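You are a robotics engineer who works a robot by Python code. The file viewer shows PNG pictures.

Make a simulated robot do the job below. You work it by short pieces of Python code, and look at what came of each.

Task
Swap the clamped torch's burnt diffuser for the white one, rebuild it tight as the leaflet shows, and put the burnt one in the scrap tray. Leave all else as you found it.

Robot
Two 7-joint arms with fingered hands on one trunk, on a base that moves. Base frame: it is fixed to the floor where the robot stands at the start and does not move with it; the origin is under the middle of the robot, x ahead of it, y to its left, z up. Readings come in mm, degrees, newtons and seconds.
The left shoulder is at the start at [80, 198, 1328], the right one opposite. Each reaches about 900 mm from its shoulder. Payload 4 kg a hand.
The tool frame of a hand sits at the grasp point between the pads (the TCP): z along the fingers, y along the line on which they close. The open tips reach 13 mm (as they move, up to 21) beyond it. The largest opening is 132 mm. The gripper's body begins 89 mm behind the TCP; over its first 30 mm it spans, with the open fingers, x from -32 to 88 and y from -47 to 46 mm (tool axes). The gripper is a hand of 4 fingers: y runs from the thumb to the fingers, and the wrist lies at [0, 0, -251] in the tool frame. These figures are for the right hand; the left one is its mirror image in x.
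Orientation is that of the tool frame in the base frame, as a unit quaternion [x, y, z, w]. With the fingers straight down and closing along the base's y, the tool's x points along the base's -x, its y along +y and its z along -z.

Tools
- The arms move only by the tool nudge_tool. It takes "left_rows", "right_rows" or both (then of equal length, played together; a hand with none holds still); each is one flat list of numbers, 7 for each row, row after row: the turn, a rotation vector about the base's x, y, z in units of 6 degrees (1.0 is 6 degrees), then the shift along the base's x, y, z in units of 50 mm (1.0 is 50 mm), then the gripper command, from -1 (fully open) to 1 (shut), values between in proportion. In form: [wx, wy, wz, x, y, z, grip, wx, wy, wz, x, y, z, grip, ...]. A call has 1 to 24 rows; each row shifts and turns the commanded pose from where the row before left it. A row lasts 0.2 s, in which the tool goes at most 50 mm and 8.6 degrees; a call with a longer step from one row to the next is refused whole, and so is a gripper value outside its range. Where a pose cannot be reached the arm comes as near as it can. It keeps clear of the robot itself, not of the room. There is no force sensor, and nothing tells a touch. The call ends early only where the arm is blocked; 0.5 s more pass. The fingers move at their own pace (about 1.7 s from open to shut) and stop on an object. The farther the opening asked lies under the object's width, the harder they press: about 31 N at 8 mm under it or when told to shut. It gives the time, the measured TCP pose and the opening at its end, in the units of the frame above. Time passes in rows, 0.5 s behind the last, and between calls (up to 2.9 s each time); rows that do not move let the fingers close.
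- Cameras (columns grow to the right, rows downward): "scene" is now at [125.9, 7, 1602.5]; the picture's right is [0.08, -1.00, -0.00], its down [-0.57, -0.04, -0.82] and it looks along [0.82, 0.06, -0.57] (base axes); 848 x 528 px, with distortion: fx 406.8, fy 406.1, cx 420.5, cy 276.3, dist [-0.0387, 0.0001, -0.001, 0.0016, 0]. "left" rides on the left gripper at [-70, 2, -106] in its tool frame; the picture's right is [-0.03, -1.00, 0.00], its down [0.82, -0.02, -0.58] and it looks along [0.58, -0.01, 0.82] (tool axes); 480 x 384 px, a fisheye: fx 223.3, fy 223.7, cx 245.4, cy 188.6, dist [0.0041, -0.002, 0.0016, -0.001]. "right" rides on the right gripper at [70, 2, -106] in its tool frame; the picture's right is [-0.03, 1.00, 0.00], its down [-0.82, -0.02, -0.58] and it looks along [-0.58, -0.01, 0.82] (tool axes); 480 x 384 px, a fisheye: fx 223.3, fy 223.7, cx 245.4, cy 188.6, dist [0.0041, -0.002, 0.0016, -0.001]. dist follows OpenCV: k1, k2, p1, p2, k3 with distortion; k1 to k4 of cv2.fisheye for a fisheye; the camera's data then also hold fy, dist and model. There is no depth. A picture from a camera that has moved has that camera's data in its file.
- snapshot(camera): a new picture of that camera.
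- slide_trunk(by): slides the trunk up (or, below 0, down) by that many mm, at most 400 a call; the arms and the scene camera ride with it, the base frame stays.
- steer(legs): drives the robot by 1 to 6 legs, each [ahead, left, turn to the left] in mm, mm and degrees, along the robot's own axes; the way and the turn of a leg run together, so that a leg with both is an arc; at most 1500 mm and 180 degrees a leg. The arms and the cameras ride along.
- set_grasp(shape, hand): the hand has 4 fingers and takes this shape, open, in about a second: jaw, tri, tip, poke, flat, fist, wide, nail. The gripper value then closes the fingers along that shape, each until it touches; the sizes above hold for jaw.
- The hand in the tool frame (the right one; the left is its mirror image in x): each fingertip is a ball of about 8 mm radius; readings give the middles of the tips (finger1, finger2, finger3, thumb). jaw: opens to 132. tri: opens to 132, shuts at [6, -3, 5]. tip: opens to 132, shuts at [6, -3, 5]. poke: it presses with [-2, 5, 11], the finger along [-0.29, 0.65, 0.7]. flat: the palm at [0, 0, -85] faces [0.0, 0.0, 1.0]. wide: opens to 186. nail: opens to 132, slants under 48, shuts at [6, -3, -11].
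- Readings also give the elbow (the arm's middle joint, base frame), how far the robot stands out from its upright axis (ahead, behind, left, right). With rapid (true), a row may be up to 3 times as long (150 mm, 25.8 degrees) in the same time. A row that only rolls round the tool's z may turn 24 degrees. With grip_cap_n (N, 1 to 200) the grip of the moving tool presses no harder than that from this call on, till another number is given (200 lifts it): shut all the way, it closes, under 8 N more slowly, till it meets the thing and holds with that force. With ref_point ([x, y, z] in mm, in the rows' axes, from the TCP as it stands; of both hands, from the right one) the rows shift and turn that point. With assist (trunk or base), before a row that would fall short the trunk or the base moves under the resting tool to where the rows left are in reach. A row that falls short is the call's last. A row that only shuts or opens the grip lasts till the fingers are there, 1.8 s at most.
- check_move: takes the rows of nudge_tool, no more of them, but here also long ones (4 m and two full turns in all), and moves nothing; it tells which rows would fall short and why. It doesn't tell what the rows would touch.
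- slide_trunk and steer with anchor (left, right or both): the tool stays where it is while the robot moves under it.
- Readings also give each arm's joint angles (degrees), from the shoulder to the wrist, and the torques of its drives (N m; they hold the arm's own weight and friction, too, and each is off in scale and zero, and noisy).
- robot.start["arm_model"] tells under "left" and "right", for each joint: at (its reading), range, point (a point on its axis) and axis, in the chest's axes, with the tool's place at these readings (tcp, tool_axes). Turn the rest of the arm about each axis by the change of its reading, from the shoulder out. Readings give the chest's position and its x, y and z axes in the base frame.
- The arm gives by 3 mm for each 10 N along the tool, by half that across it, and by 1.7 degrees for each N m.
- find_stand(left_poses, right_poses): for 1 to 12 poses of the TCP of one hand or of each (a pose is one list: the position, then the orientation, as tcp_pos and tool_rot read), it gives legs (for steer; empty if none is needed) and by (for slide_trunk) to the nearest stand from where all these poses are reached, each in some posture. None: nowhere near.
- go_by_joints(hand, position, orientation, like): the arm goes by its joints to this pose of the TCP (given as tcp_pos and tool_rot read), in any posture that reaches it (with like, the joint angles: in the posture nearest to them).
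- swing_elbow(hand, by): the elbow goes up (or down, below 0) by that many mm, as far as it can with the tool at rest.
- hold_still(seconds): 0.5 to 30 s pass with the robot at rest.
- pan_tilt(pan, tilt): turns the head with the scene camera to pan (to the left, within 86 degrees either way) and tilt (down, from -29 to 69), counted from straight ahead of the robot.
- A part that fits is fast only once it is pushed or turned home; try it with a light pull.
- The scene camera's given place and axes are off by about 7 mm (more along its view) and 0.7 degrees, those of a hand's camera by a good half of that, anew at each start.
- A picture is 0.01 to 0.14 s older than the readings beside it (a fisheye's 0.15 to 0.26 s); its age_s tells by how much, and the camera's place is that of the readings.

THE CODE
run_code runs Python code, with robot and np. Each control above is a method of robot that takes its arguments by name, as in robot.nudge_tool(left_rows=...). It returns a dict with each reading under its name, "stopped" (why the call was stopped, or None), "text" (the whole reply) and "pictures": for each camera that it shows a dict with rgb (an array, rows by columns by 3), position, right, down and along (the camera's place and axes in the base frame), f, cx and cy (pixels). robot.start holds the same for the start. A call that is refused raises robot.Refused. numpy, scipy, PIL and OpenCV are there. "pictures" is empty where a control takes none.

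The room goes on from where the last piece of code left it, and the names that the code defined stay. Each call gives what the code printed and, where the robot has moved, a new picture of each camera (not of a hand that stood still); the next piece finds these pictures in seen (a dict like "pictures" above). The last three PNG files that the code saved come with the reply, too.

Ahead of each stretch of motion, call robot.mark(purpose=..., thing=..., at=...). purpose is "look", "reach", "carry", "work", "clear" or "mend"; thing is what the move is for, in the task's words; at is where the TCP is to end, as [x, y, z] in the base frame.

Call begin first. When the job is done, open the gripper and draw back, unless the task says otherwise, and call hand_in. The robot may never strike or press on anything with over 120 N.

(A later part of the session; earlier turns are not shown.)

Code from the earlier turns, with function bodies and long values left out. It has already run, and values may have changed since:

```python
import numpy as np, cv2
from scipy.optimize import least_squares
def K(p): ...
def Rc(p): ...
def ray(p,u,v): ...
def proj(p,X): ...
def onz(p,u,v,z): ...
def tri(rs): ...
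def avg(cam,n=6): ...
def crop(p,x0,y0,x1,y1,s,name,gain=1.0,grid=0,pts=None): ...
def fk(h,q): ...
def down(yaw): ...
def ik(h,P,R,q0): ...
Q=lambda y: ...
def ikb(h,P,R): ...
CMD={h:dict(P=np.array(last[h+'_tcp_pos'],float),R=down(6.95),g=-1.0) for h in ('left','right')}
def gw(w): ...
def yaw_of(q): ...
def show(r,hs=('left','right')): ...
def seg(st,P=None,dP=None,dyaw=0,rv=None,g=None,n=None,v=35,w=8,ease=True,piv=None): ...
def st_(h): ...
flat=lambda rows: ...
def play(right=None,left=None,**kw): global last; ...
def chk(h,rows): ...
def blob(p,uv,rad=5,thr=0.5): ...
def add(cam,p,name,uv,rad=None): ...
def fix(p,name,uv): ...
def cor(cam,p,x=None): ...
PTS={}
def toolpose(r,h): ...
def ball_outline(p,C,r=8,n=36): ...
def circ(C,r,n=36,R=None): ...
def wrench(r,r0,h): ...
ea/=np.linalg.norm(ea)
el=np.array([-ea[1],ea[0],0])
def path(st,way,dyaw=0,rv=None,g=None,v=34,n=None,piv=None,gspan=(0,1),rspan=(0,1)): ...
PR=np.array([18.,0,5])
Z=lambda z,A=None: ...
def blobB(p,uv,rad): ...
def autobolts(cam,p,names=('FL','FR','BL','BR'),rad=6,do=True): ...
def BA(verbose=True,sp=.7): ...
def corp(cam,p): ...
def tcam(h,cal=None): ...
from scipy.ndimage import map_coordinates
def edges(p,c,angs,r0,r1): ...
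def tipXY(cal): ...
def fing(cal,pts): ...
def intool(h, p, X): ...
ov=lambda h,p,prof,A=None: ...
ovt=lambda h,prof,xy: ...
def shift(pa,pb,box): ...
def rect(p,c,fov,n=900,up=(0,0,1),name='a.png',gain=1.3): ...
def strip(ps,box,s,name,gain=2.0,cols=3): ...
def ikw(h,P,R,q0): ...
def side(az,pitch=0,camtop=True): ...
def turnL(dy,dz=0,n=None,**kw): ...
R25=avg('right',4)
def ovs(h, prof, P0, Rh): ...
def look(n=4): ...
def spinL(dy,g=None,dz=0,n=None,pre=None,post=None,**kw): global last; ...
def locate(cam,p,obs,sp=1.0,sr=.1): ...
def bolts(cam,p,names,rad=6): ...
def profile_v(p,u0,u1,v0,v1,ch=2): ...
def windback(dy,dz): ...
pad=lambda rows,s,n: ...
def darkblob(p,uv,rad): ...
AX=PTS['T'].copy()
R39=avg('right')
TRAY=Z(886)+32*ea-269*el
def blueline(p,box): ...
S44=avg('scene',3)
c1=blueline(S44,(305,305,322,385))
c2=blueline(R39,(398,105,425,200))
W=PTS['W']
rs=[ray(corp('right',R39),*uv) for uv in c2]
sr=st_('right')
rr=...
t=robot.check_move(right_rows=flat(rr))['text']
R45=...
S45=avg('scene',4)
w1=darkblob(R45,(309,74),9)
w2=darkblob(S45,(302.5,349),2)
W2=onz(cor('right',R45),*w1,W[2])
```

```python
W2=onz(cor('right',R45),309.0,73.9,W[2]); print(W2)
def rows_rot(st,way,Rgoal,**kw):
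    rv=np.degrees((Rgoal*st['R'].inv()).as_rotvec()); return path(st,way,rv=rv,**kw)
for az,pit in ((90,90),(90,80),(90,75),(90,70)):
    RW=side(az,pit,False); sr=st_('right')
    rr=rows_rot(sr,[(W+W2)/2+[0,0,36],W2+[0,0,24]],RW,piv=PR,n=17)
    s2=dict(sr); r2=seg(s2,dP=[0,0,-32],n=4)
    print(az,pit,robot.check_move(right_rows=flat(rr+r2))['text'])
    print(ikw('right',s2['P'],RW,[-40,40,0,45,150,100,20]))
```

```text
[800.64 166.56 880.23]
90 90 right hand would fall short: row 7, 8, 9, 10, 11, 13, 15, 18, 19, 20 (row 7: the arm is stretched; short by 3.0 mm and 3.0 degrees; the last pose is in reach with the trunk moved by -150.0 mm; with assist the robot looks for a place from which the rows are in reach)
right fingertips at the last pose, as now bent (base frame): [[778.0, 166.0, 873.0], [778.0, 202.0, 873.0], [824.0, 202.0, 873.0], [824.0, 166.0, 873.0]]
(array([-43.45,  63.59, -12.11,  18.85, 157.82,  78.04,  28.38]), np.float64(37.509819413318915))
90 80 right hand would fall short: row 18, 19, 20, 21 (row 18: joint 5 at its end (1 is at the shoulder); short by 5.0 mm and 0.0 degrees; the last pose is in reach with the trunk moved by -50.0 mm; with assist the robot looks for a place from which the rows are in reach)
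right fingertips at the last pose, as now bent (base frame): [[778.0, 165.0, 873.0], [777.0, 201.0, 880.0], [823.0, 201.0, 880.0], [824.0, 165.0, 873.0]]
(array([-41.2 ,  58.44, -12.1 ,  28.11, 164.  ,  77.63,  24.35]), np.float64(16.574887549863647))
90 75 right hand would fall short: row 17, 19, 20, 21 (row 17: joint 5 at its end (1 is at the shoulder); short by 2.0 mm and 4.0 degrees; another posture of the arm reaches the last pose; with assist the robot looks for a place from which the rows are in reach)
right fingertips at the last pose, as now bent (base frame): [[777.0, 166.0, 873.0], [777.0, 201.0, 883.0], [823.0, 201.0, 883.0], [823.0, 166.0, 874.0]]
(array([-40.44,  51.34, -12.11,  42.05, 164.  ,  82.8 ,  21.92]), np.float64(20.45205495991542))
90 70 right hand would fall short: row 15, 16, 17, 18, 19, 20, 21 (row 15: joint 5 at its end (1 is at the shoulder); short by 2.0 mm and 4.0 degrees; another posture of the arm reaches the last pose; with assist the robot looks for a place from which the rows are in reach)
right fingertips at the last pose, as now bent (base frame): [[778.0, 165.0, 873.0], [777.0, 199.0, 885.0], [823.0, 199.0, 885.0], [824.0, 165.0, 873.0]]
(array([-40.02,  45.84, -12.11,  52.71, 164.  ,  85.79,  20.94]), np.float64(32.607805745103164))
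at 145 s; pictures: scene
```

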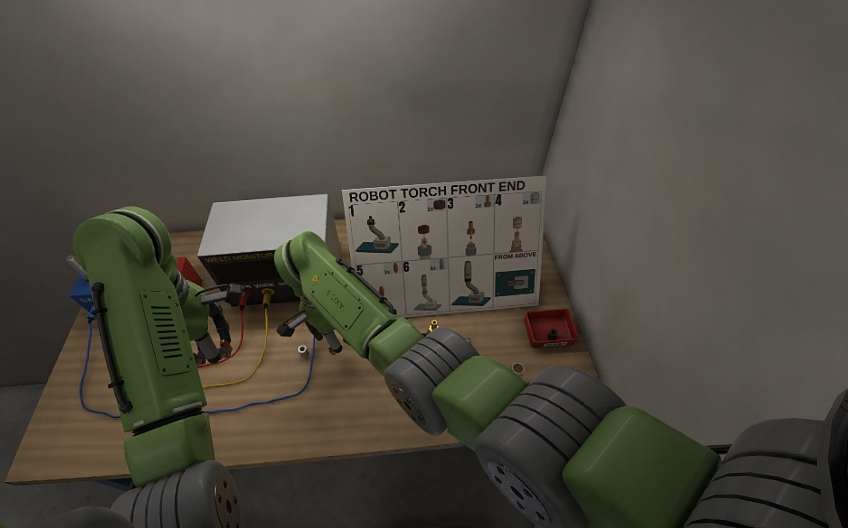

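```python
for az,pit,dz in ((90,80,70),(90,80,90),(90,78,80)):
    RW=side(az,pit,False); sr=st_('right')
    rr=rows_rot(sr,[(W+W2)/2+[0,0,24+dz*.7],W2+[0,0,24+dz]],RW,piv=PR,n=17)
    s2=dict(sr); r2=seg(s2,dP=[0,0,-34],n=4)
    sl=st_('left'); rl=path(sl,[[690,320,1070]],n=6)
    print(az,pit,dz,robot.check_move(right_rows=flat(rr+r2),left_rows=flat(pad(rl,sl,21)))['text'])
    print(ikw('right',s2['P'],RW,[-40,40,0,45,150,100,20]))
```

```text
90 80 70 every row is in reach
left fingertips at the last pose, as now bent (base frame): [[706.0, 306.0, 1068.0], [688.0, 338.0, 1068.0], [678.0, 335.0, 1069.0], [683.0, 299.0, 1068.0]]
right fingertips at the last pose, as now bent (base frame): [[778.0, 166.0, 941.0], [777.0, 201.0, 947.0], [823.0, 201.0, 948.0], [824.0, 166.0, 941.0]]
(array([-40.7 ,  54.11,  -3.09,  34.97, 158.55,  93.99,  18.53]), np.float64(0.0027366457883209396))
90 80 90 every row is in reach
left fingertips at the last pose, as now bent (base frame): [[706.0, 306.0, 1068.0], [688.0, 338.0, 1068.0], [678.0, 335.0, 1069.0], [683.0, 299.0, 1068.0]]
right fingertips at the last pose, as now bent (base frame): [[778.0, 165.0, 961.0], [778.0, 201.0, 967.0], [824.0, 201.0, 967.0], [824.0, 166.0, 961.0]]
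(array([-40.7 ,  51.63,  -0.04,  38.98, 155.85, 100.02,  16.47]), np.float64(0.001254070017927422))
90 78 80 every row is in reach
left fingertips at the last pose, as now bent (base frame): [[706.0, 306.0, 1068.0], [688.0, 338.0, 1068.0], [678.0, 335.0, 1069.0], [683.0, 299.0, 1068.0]]
right fingertips at the last pose, as now bent (base frame): [[778.0, 166.0, 951.0], [778.0, 201.0, 959.0], [824.0, 201.0, 959.0], [824.0, 166.0, 951.0]]
(array([-40.11,  49.64,   0.  ,  40.68, 158.29,  97.83,  16.63]), np.float64(0.0010954504075834262))
at 145 s; pictures: scene
```

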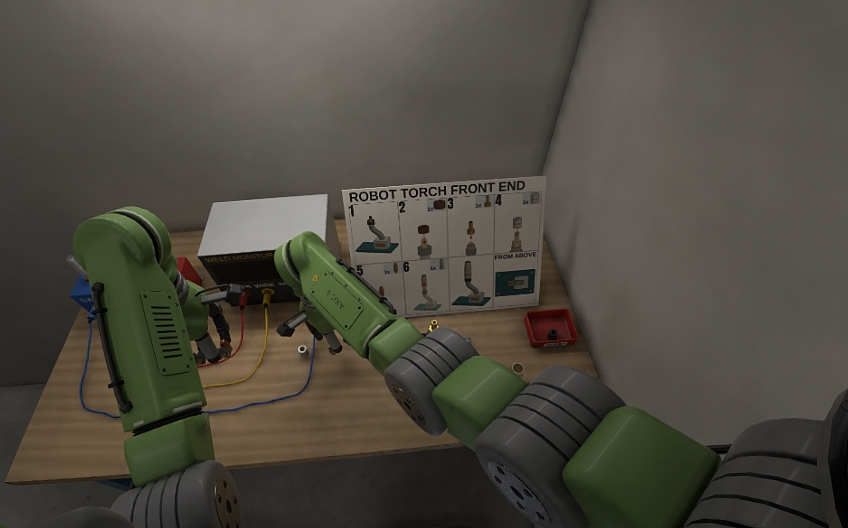

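```python
RW=side(90,80,False); sr=st_('right')
rr=rows_rot(sr,[(W+W2)/2+[0,0,73],W2+[0,0,94]],RW,piv=PR,n=17)
sl=st_('left'); rl=path(sl,[[690,320,1070]],n=6)
robot.mark(purpose="mend",thing="white diffuser",at=[float(x) for x in sr['P']])
r=play(right=(sr,rr),left=(sl,rl)); R46=avg('right'); rd46=dict(r)
crop(R46,190,70,300,170,9,'a.png',1.2,10,proj(cor('right',R46),circ(W2,9)))
```

```text
right t 149.6 pos [800.4, 183.1, 983.0] cmd [800.6 183.4 982.3] yaw 90.2 z [ -0.1    9.61 -56.49] w 31.2
   tips [[17.6, 22.9, 4.6], [-18.1, 23.3, 5.0], [-18.5, -22.4, 4.3], [17.8, -23.2, 4.4]] 
   q [-40.5, 49.6, 2.5, 43.1, 152.7, 106.6, 13.5] tau [-0.84, 17.9, 17.22, 6.91, 0.13, 0.08, -0.03]
left t 149.6 pos [687.4, 320.7, 1072.3] cmd [ 690.  320. 1070.] yaw -73.0 z [ -0.09   0.07 -57.3 ] w 4.7
   tips [[-17.5, 11.3, 5.1], [18.4, 5.6, 5.0], [18.0, -5.9, 4.2], [-17.3, -12.4, 5.0]] 
   q [26.7, -20.9, 86.9, 48.7, 116.0, 152.3, 99.5] tau [0.85, 9.79, 12.2, 6.34, -0.08, 0.16, 0.03]
at 150 s; pictures: scene, right, left, a.png
```

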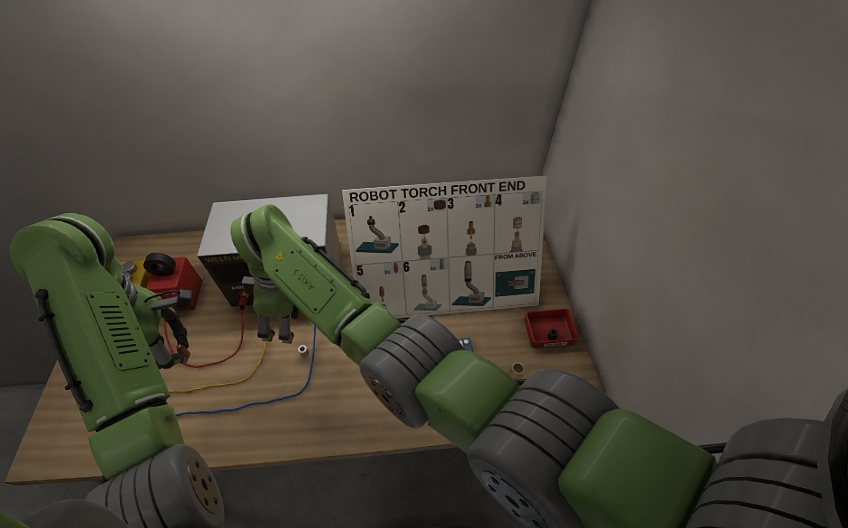

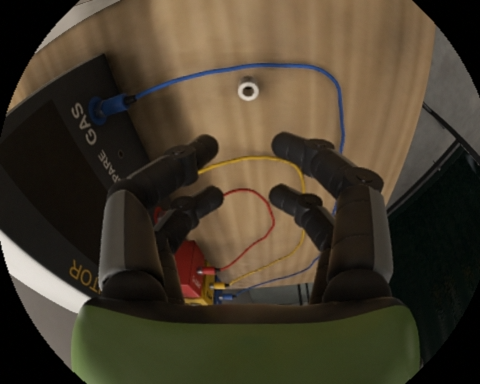

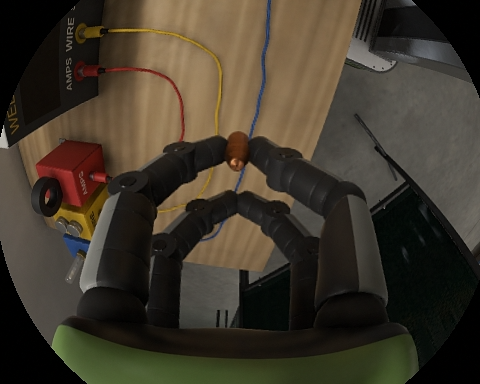

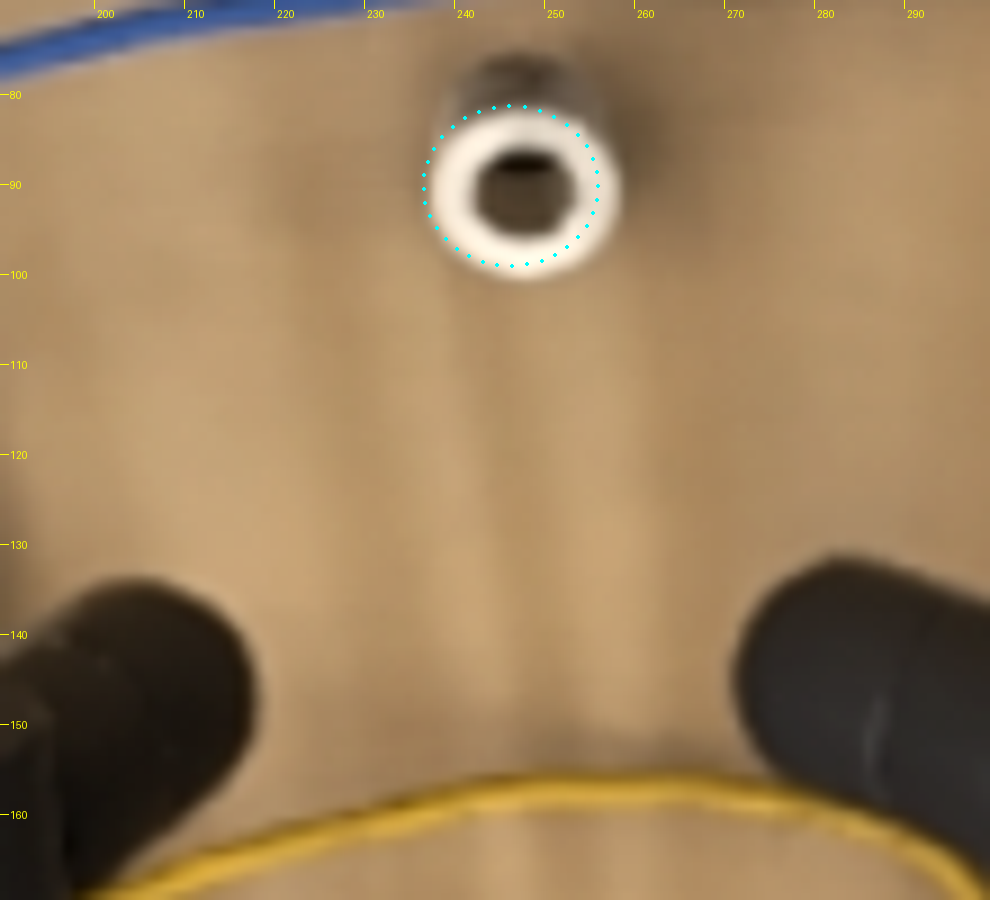

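```python
robot.mark(purpose="reach",thing="white diffuser",at=[801,183,912])
r=robot.slide_trunk(by=-70); last=r
for h in CMD: CMD[h]['P']=CMD[h]['P']+[0,0,-70]
show(r); rd47=dict(r)
R47=avg('right')
crop(R47,190,70,300,170,9,'a.png',1.2,10,proj(cor('right',R47),circ(W2,9)))
```

```text
left t 151.0 pos [687.5, 319.9, 1002.3] cmd [ 690.  320. 1000.] yaw -73.0 z [ -0.09   0.07 -57.3 ] w 4.9
   tips [[-18.3, 10.4, 4.7], [18.4, 5.6, 5.0], [18.0, -5.9, 4.2], [-17.3, -12.4, 5.0]] 
   q [26.7, -21.1, 87.6, 47.5, 117.2, 150.9, 100.7] tau [0.91, 9.99, 12.0, 6.69, 0.03, 0.06, 0.09]
right t 151.0 pos [800.6, 183.3, 914.0] cmd [800.6 183.4 912.3] yaw 90.2 z [ -0.1    9.61 -56.49] w 31.2
   tips [[17.6, 22.9, 4.6], [-18.1, 23.3, 5.0], [-18.5, -22.4, 4.3], [17.8, -23.2, 4.4]] 
   q [-40.6, 50.9, -0.5, 45.0, 152.6, 106.8, 13.5] tau [-0.77, 18.54, 16.58, 6.4, 0.26, -0.01, 0.01]
at 151 s; pictures: scene, right, left, a.png
```

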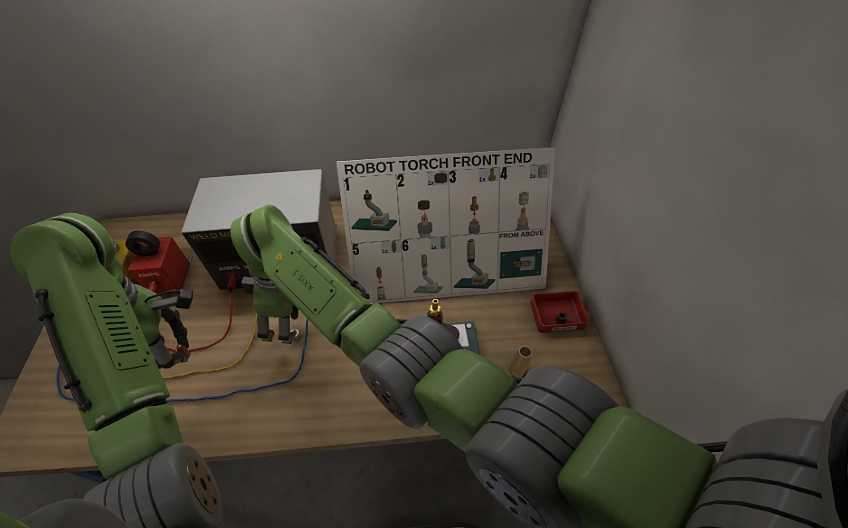

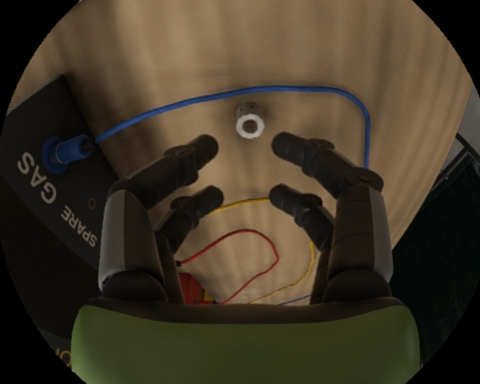

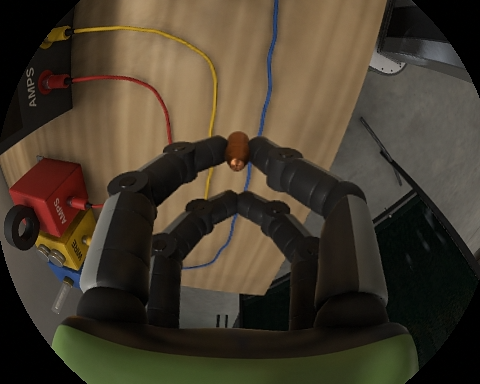

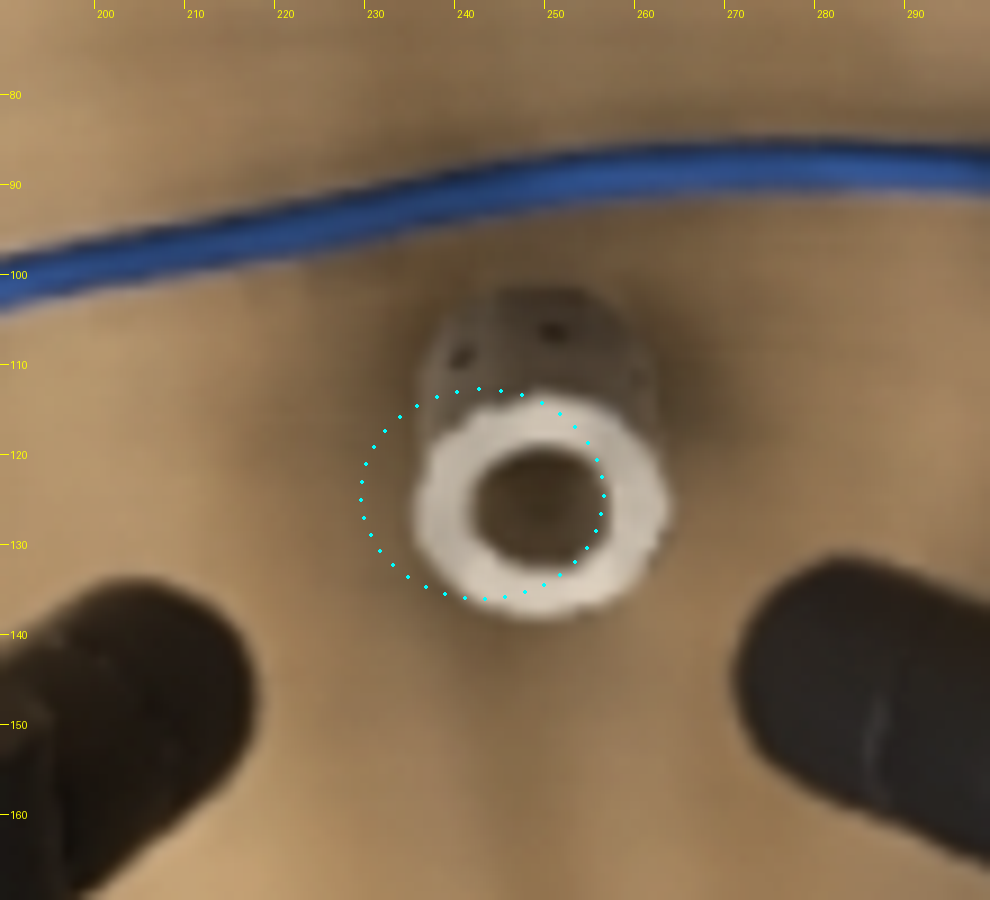

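```python
c=tcam('right'); up=RW.inv().apply([0,0,1])
o1,d1=ray(c,247.9,90.9); o2,d2=ray(c,249.7,126.0)
X,e=tri([(o1+70*up,d1),(o2,d2)]); print(X,e,'base rel TCP',RW.apply(X))
# by the known height
for h in (-33,-34): 
    t=(h-o2@up)/(d2@up); Xh=o2+t*d2; print(h,Xh,RW.apply(Xh-PR))
t=(-33.3-o2@up)/(d2@up); Xh=o2+t*d2
d=RW.apply(Xh-PR)+[0,0,-7.5]; print(d)
sr=st_('right'); rr=path(sr,[sr['P']+[d[0],d[1],-14],sr['P']+d],n=5)
print(robot.check_move(right_rows=flat(rr))['text'])
robot.mark(purpose="reach",thing="white diffuser",at=[float(x) for x in sr['P']])
r=play(right=(sr,rr)); R48=avg('right'); rd48=dict(r)
def ovl(prof,P0,Rh,h='right',n=40): return np.vstack([proj(tcam(h),np.array(P0)+Rh.inv().apply(circ([0,0,z],r,n))) for z,r in prof])
crop(R48,200,100,290,180,11,'a.png',1.3,10,ovl([(7.5,9),(-14,9)],PR,RW))
```

```text
[18.86  3.64 35.87] [0.13515202312859262, 0.13515202312859276] base rel TCP [ -3.64 -12.35 -38.6 ]
-33 [21.01  3.71 29.8 ] [ -3.71   1.34 -24.95]
-34 [20.63  3.72 30.89] [ -3.72   1.91 -25.95]
[ -3.71   1.51 -32.75]
every row is in reach
right fingertips at the last pose, as now bent (base frame): [[774.0, 167.0, 873.0], [774.0, 203.0, 879.0], [820.0, 203.0, 879.0], [820.0, 167.0, 873.0]]
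right t 152.3 pos [796.3, 183.2, 879.0] cmd [796.9 184.9 879.5] yaw 90.2 z [ -0.18   9.69 -56.47] w 31.2
   tips [[17.6, 22.9, 4.6], [-18.1, 23.3, 5.0], [-18.5, -22.4, 4.3], [17.8, -23.2, 4.4]] 
   q [-40.9, 53.4, -4.4, 39.7, 156.8, 97.9, 17.1] tau [-0.88, 17.88, 16.86, 6.96, 0.16, 0.08, 0.0]
at 152 s; pictures: scene, right, a.png
```

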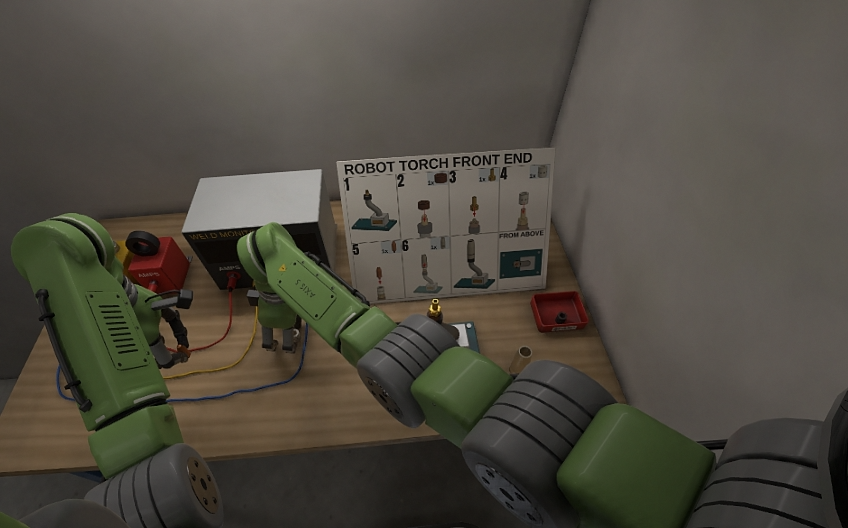

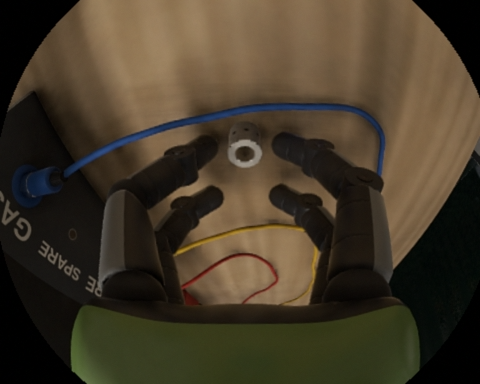

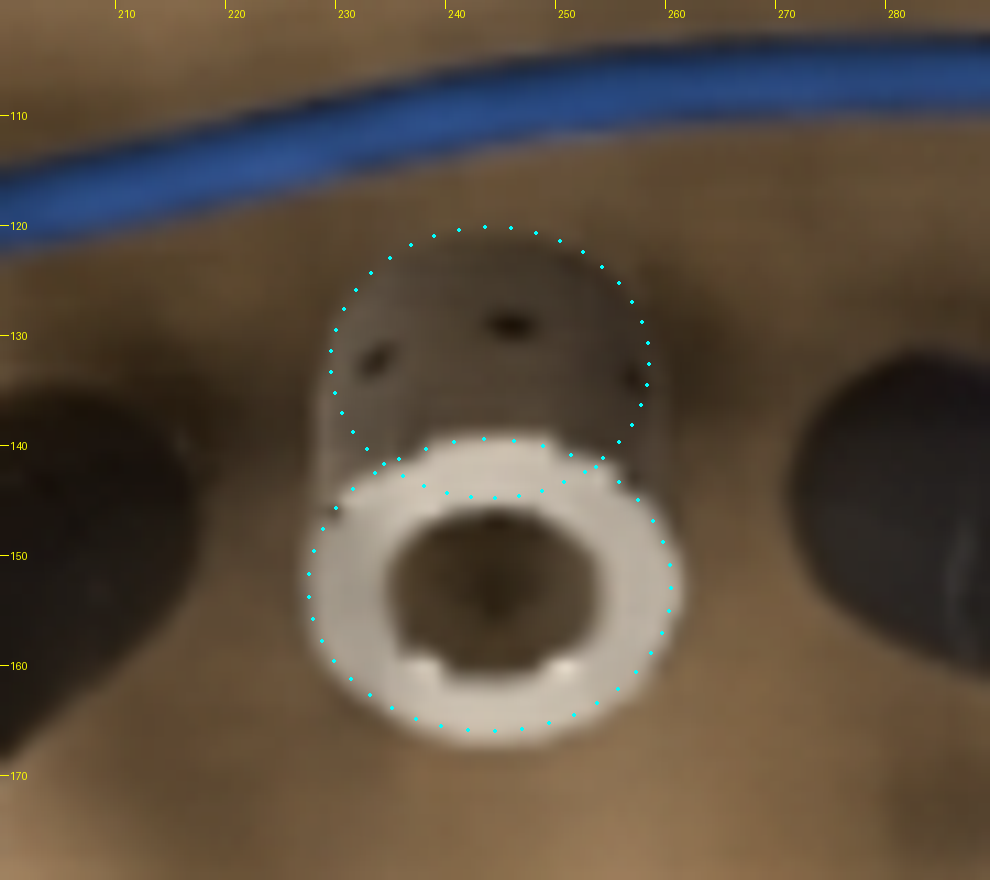

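```python
sr=st_('right'); rr=seg(sr,g=gw(24),n=1)+seg(sr,g=1,n=1)+seg(sr,n=5)
r=play(right=(sr,rr),grip_cap_n=10); R49=avg('right',4)
robot.mark(purpose="carry",thing="white diffuser",at=[797,185,915])
sr=st_('right'); rr=seg(sr,dP=[0,0,35],n=4)
r=play(right=(sr,rr)); R50=avg('right')
crop(R49,200,100,290,180,9,'a.png',1.3,10,ovl([(7.5,9),(-14,9)],PR,RW))
crop(R50,200,100,290,180,9,'b.png',1.3,10,ovl([(7.5,9),(-14,9)],PR,RW))
```

```text
right t 154.9 pos [796.5, 183.3, 879.1] cmd [796.9 184.9 879.5] yaw 90.2 z [ -0.1    9.61 -56.49] w 9.7
   tips [[17.6, 14.2, 5.3], [-17.7, 4.8, 3.1], [-17.8, -5.7, 4.0], [17.7, -14.1, 4.5]] 
   q [-40.9, 53.3, -4.3, 39.8, 156.7, 97.9, 17.1] tau [-0.86, 18.09, 16.88, 6.81, 0.13, 0.05, -0.02]
right t 156.1 pos [796.9, 183.7, 916.9] cmd [796.9 184.9 914.5] yaw 90.4 z [ -0.03   9.85 -56.45] w 9.7
   tips [[17.6, 14.2, 5.3], [-17.7, 4.8, 3.1], [-17.8, -5.7, 4.0], [17.7, -14.1, 4.5]] 
   q [-41.0, 50.2, 0.3, 45.6, 152.2, 107.6, 13.5] tau [-0.88, 18.34, 16.66, 6.49, 0.1, 0.06, -0.03]
at 156 s; pictures: scene, right, a.png, b.png
```

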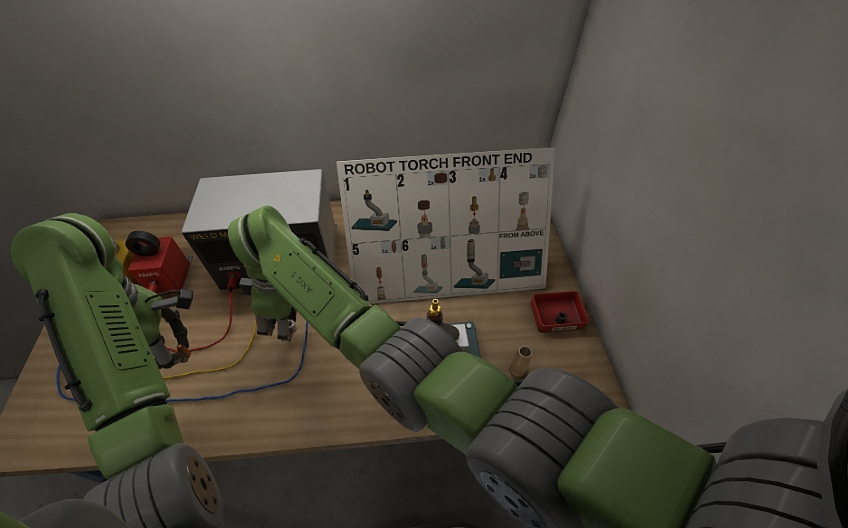

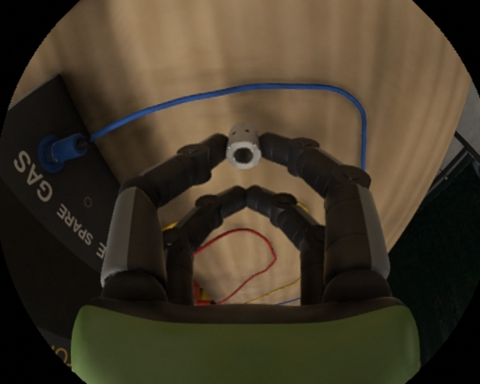

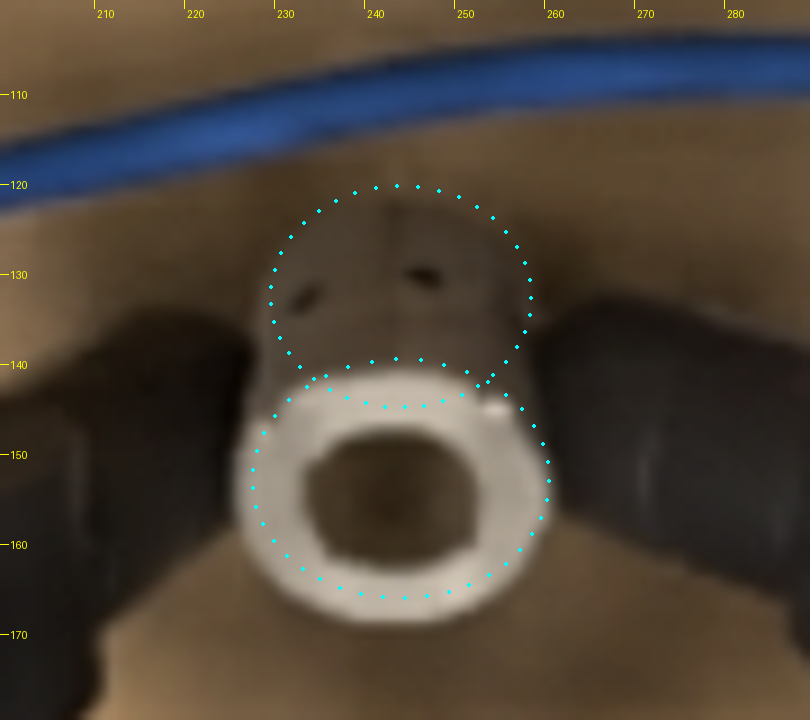

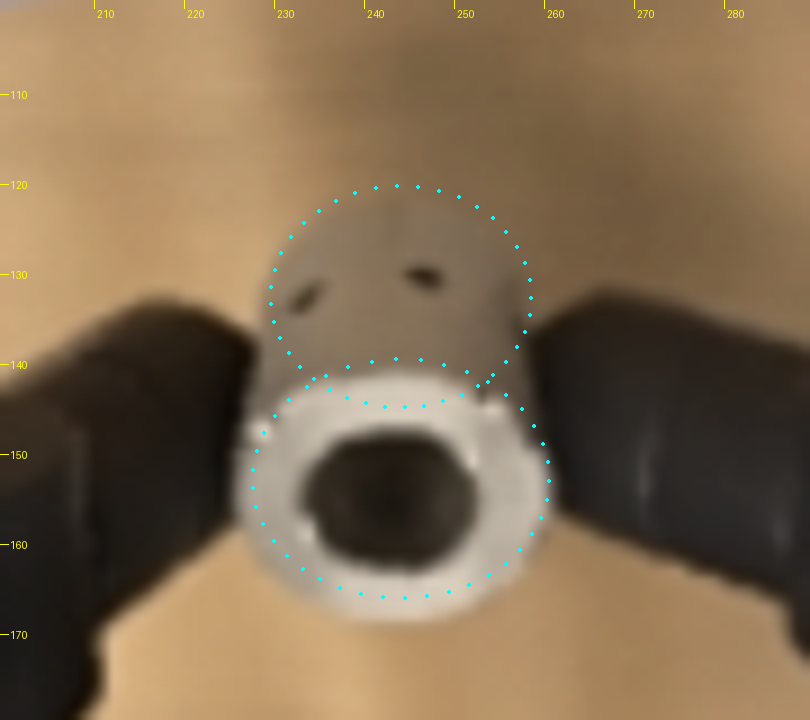

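```python
robot.mark(purpose="carry",thing="white diffuser",at=[798,-110,1068])
r=robot.slide_trunk(by=70); last=r
for h in CMD: CMD[h]['P']=CMD[h]['P']+[0,0,70]
show(r)
RI=side(7,80,False); sr=st_('right')
HZ=PTS['H'][2]; print(HZ)
rr=rows_rot(sr,[np.r_[795,90,1035],np.r_[785,-30,1064],Z(1062)],RI,piv=PR,n=14)
t=robot.check_move(right_rows=flat(rr))['text']; print(t)
if t.startswith('every'):
    r=play(right=(sr,rr)); R51=avg('right',8); rd51=dict(r)
    crop(R51,200,80,290,180,10,'a.png',1.2,10,ovl([(7.5,9),(-14,9)],PR,RI))
```

```text
left t 157.6 pos [687.4, 320.2, 1071.7] cmd [ 690.  320. 1070.] yaw -73.0 z [ -0.09   0.07 -57.3 ] w 4.9
   tips [[-18.3, 10.4, 4.7], [18.4, 5.6, 5.0], [18.0, -5.9, 4.2], [-17.3, -12.4, 5.0]] 
   q [26.8, -21.1, 88.2, 47.2, 116.5, 151.8, 99.9] tau [0.84, 9.87, 12.34, 6.08, -0.1, 0.21, 0.0]
right t 157.6 pos [797.9, 184.2, 985.5] cmd [796.9 184.9 984.5] yaw 90.2 z [ -0.18   9.69 -56.47] w 9.7
   tips [[17.6, 14.2, 5.3], [-17.7, 4.8, 3.1], [-17.8, -5.7, 4.0], [17.7, -14.1, 4.5]] 
   q [-40.9, 50.2, 0.6, 45.8, 151.8, 108.4, 13.2] tau [-0.77, 17.92, 17.29, 6.99, 0.01, 0.12, -0.09]
1032.7365952945918
every row is in reach
right fingertips at the last pose, as now bent (base frame): [[779.0, -99.0, 1064.0], [815.0, -104.0, 1071.0], [816.0, -115.0, 1071.0], [782.0, -128.0, 1064.0]]
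right t 161.0 pos [798.3, -111.6, 1070.5] cmd [ 797.4 -110.4 1070. ] yaw 7.1 z [  9.79   0.83 -56.45] w 9.6
   tips [[17.6, 14.2, 5.3], [-17.7, 4.8, 3.1], [-17.8, -5.7, 4.0], [17.7, -14.1, 4.5]] 
   q [-20.2, -3.0, 46.0, 84.8, 100.5, 165.1, 32.6] tau [-0.79, 10.82, 15.76, 6.09, -0.17, -0.03, 0.02]
at 161 s; pictures: scene, right, left, a.png
```

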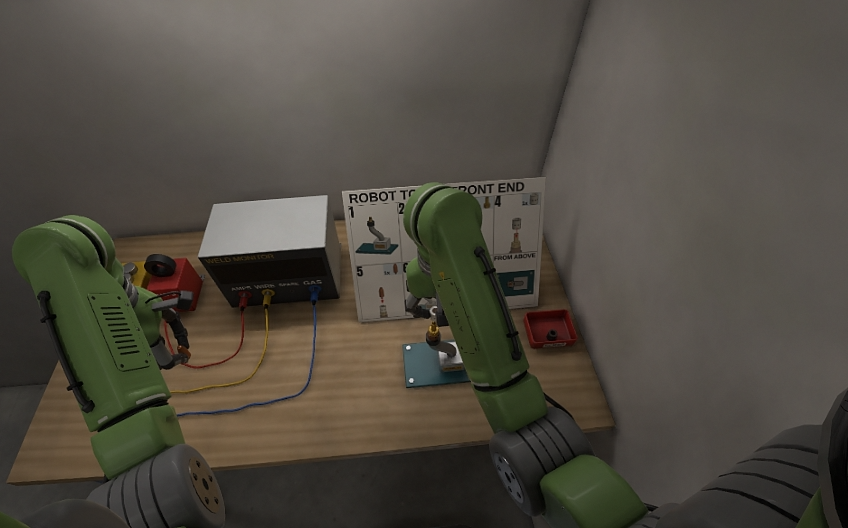

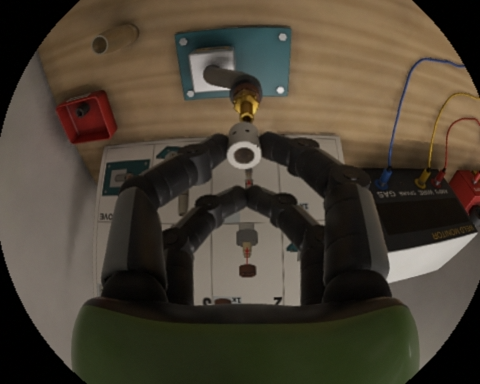

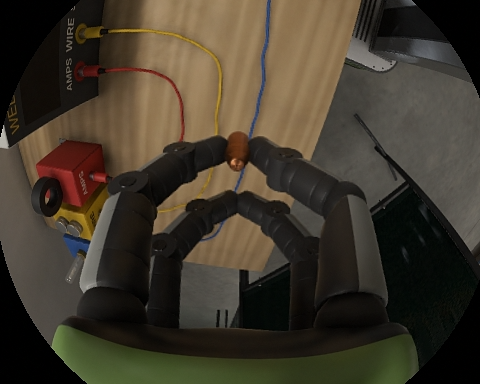

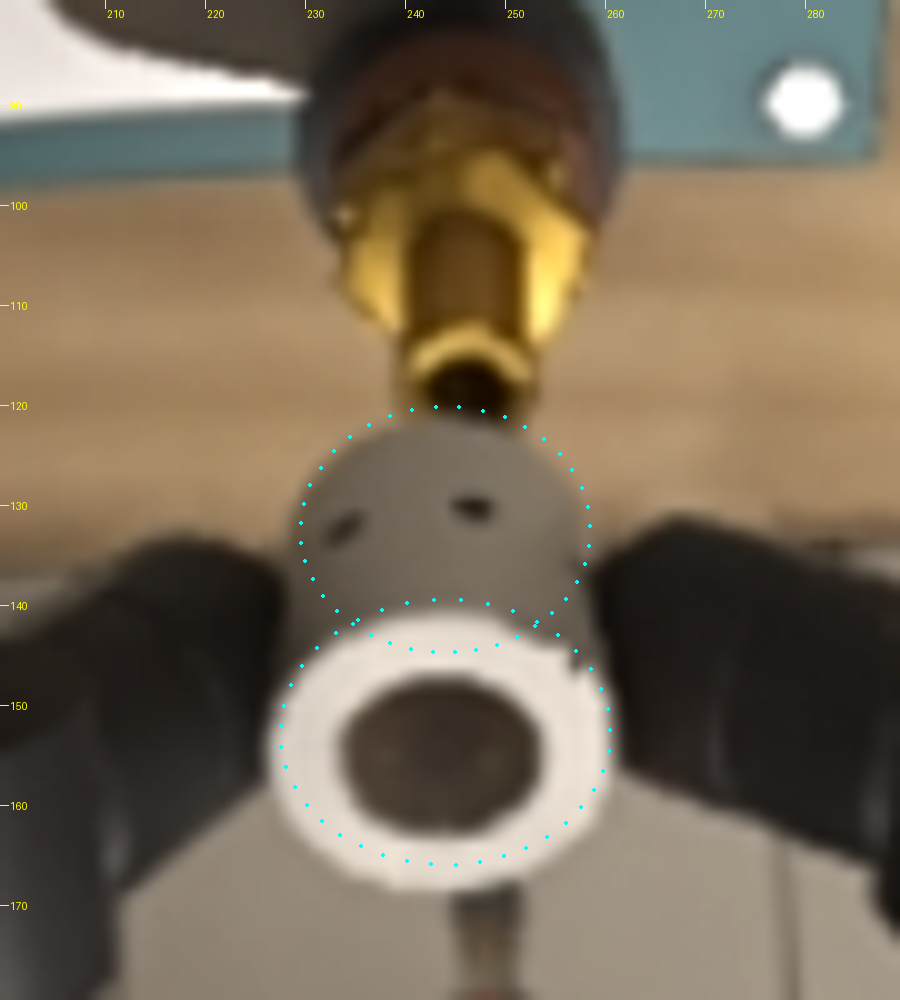

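```python
def edge_near(p,pts,nrm,rng=2.5,sign=0,ch=None,thr=4):
    a=p['rgb'].astype(float); g=a[...,2] if ch is None else ch(a); out=[]
    t=np.arange(-rng,rng+.01,.1)
    for q,n in zip(pts,nrm):
        s=map_coordinates(g,[q[1]+t*n[1],q[0]+t*n[0]],order=3); d=np.gradient(s,t); d=np.abs(d) if sign==0 else d*sign
        i=np.argmax(d)
        if 1<i<len(t)-2 and d[i]>thr: out.append(q+t[i]*n)
    return np.array(out)
def ring_edges(p,h,C,Rh,r,sel=None,**kw):
    pts=proj(tcam(h),np.array(C)+Rh.inv().apply(circ([0,0,0],r,72))); c=pts.mean(0); n=pts-c; n/=np.linalg.norm(n,axis=1)[:,None]
    m=np.ones(72,bool) if sel is None else sel(n); return edge_near(p,pts[m],n[m],**kw)
def ring_res(h,E,C,axis,r):
    c=tcam(h); out=[]
    for uv in E:
        o,d=ray(c,*uv); X=o+d*((C-o)@axis)/(d@axis); out.append(np.linalg.norm(X-C)-r)
    return np.array(out)
up=RI.inv().apply([0,0,1]); hx=RI.inv().apply(-ea); 
for nm,p,dz in(('R48',R48,0),('R50',R50,1),('R51',R51,1)):
    Eo=ring_edges(p,'right',PR+up*(7.5+dz),RI,9.3,sign=-1); Ei=ring_edges(p,'right',PR+up*(7.5+dz),RI,5.3,sign=1)
    Eb=ring_edges(p,'right',PR+up*(-14+dz),RI,9,sel=lambda n:n[:,1]<-.45,ch=lambda a:a[...,2]/(a[...,0]+5)*200,sign=-1,thr=3)
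    def f(x):
        C=PR+up*7.5+hx*x[0]+np.array([0,1,0])*x[1]; return np.r_[ring_res('right',Eo,C,up,x[2]),ring_res('right',Ei,C,up,x[3])]
    s=least_squares(f,[0,0,9,5],loss='soft_l1',f_scale=.1)
    sb=least_squares(lambda x:ring_res('right',Eb,PR-up*14+hx*x[0]+np.array([0,1,0])*x[1],up,9.0),[0,0],loss='soft_l1',f_scale=.1)
    print(nm,'top (toward camera, y, ro, ri)',s.x.round(2),'mean r',s.x[2:].mean().round(3),'bottom',sb.x.round(2),len(Eb))
o=bolts('right',R51,('FL','FR','BL','BR'))
print(locate('right',R51,o+[(PTS['H'],(246.1,118.3))]),R51['pp'])
Ht=intool('right',R51,PTS['H']); print('stem top from pinch: toward camera',(Ht-PR)@hx,'y',Ht[1],'up',(Ht-PR)@up)
crop(R51,225,90,265,135,22,'a.png',1.5,5,np.vstack([proj(corp('right',R51),circ(PTS['H'],r)) for r in(3,4.8)]+[Eb]))
```

```text
R48 top (toward camera, y, ro, ri) [-0.21  0.14  9.38  5.3 ] mean r 7.336 bottom [-1.17 -0.64] 22
R50 top (toward camera, y, ro, ri) [-1.36 -0.63  9.51  5.41] mean r 7.46 bottom [-1.05 -0.18] 22
R51 top (toward camera, y, ro, ri) [-1.45 -0.29  9.47  5.62] mean r 7.543 bottom [-1.25  0.4 ] 23
[[ 0.39 -0.09]
 [ 0.76 -0.09]
 [ 0.35  0.03]
 [-0.86  0.84]
 [-0.34 -0.03]] [ 0.31  1.15 -0.59 -0.05  0.12  0.17]
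stem top from pinch: toward camera 0.3051864984562961 y 1.1815814030385123 up -33.1478112059857
at 161 s; pictures: a.png
```

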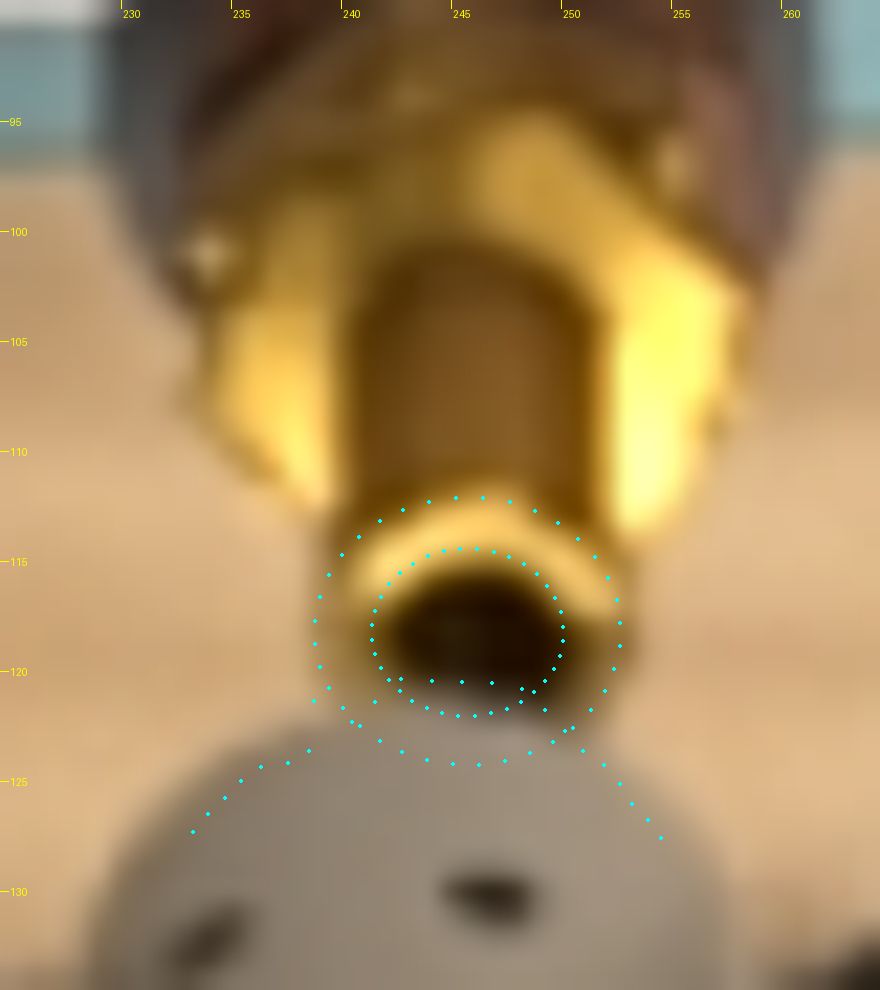

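```python
robot.mark(purpose="carry",thing="white diffuser",at=[797,-109,1052])
sr=st_('right'); rr=seg(sr,dP=el*1.65-ea*0.2+[0,0,-17.5],n=4)
r=play(right=(sr,rr)); R52=avg('right',8); rd52=dict(r)
o=bolts('right',R52,('FL','FR','BL'))
print(locate('right',R52,o),R52['pp'])
Ht=intool('right',R52,PTS['H']); print('stem top from pinch: toward camera',(Ht-PR)@hx,'y',Ht[1],'up',(Ht-PR)@up)
def stemov(C): return np.vstack([proj(tcam('right'),C+RI.inv().apply(circ([0,0,z],r,40))) for z,r in((-23.5,4.8),(-48,14))])
crop(R52,215,80,275,175,11,'a.png',1.4,5,stemov(PR-up*15.6+np.array([0,-.2,0])))
```

```text
right t 162.3 pos [797.1, -109.1, 1053.7] cmd [ 797.  -108.8 1052.5] yaw 7.2 z [  9.9    0.85 -56.43] w 9.6
   tips [[17.6, 14.2, 5.3], [-17.7, 4.8, 3.1], [-17.8, -5.7, 4.0], [17.7, -14.1, 4.5]] 
   q [-20.5, -1.5, 40.0, 87.5, 106.9, 158.2, 39.3] tau [-0.77, 10.58, 14.7, 5.95, 0.0, -0.06, 0.02]
[[ 0.03 -0.02]
 [-0.09 -0.06]
 [ 0.14  0.01]] [ 0.73 -0.3  -1.14  0.03  0.03  0.01]
stem top from pinch: toward camera 0.1686336588516565 y -0.8140070291157646 up -14.40205588034616
at 162 s; pictures: scene, right, a.png
```

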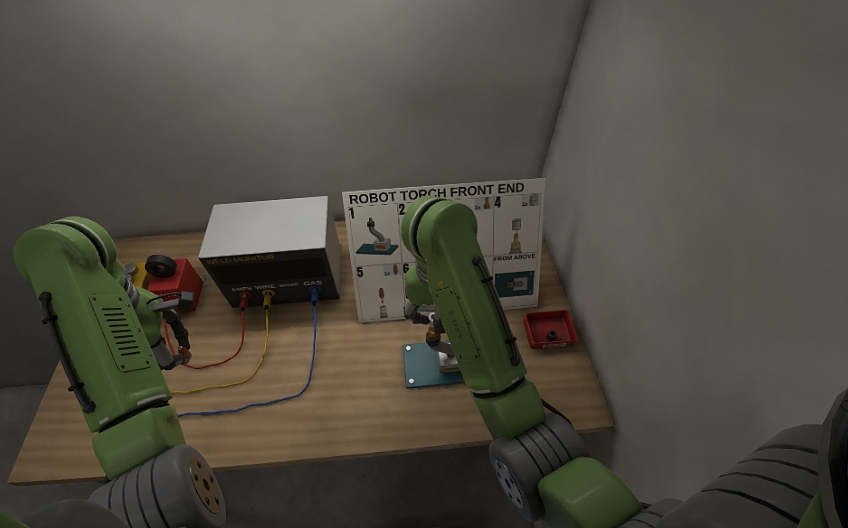

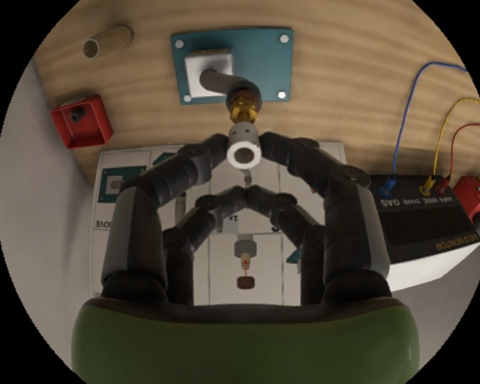

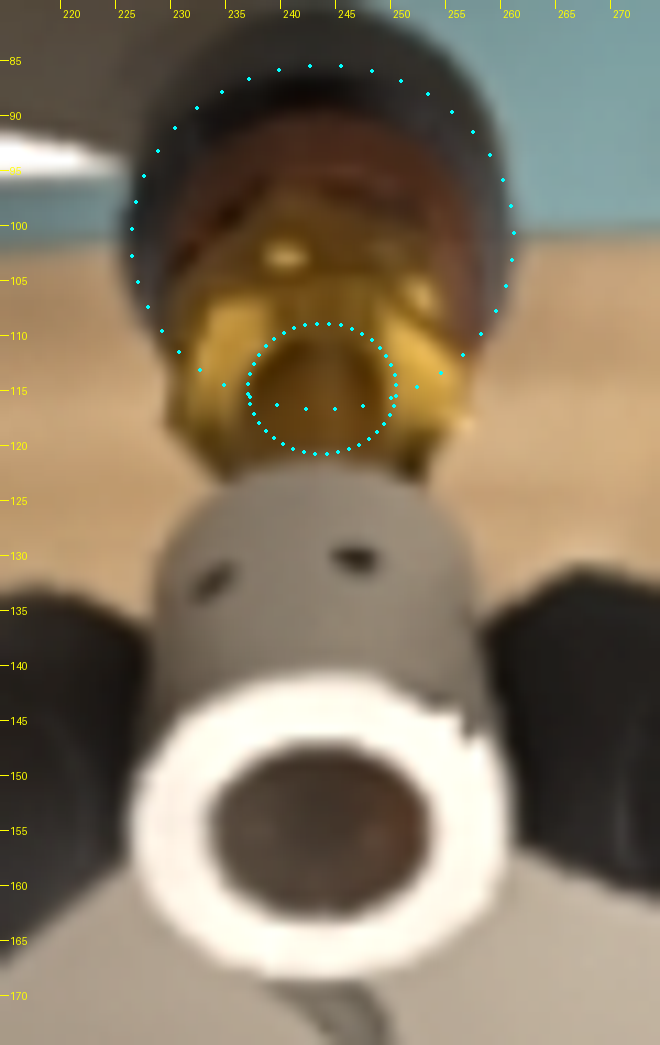

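```python
sr=st_('right'); rr=seg(sr,dP=[0,0,-5],n=3,ease=False)
r=play(right=(sr,rr)); print(wrench(r,rd52,'right')); R53=avg('right',4)
strip([R52,R53],(215,80,275,175),11,'a.png',1.3,2)
```

```text
right t 163.5 pos [798.3, -109.4, 1049.0] cmd [ 797.  -108.8 1047.5] yaw 7.1 z [  9.79   0.83 -56.45] w 9.7
   tips [[17.6, 14.2, 5.3], [-17.7, 4.8, 3.1], [-17.8, -5.7, 4.0], [17.7, -14.1, 4.5]] 
   q [-20.4, -2.1, 40.3, 86.8, 109.2, 155.6, 41.7] tau [-0.88, 10.2, 14.82, 6.39, -0.05, -0.04, 0.0]
(array([-2.1 , -0.98,  1.35]), array([ 0.03, -0.2 ,  0.03]))
at 163 s; pictures: scene, right, a.png
```

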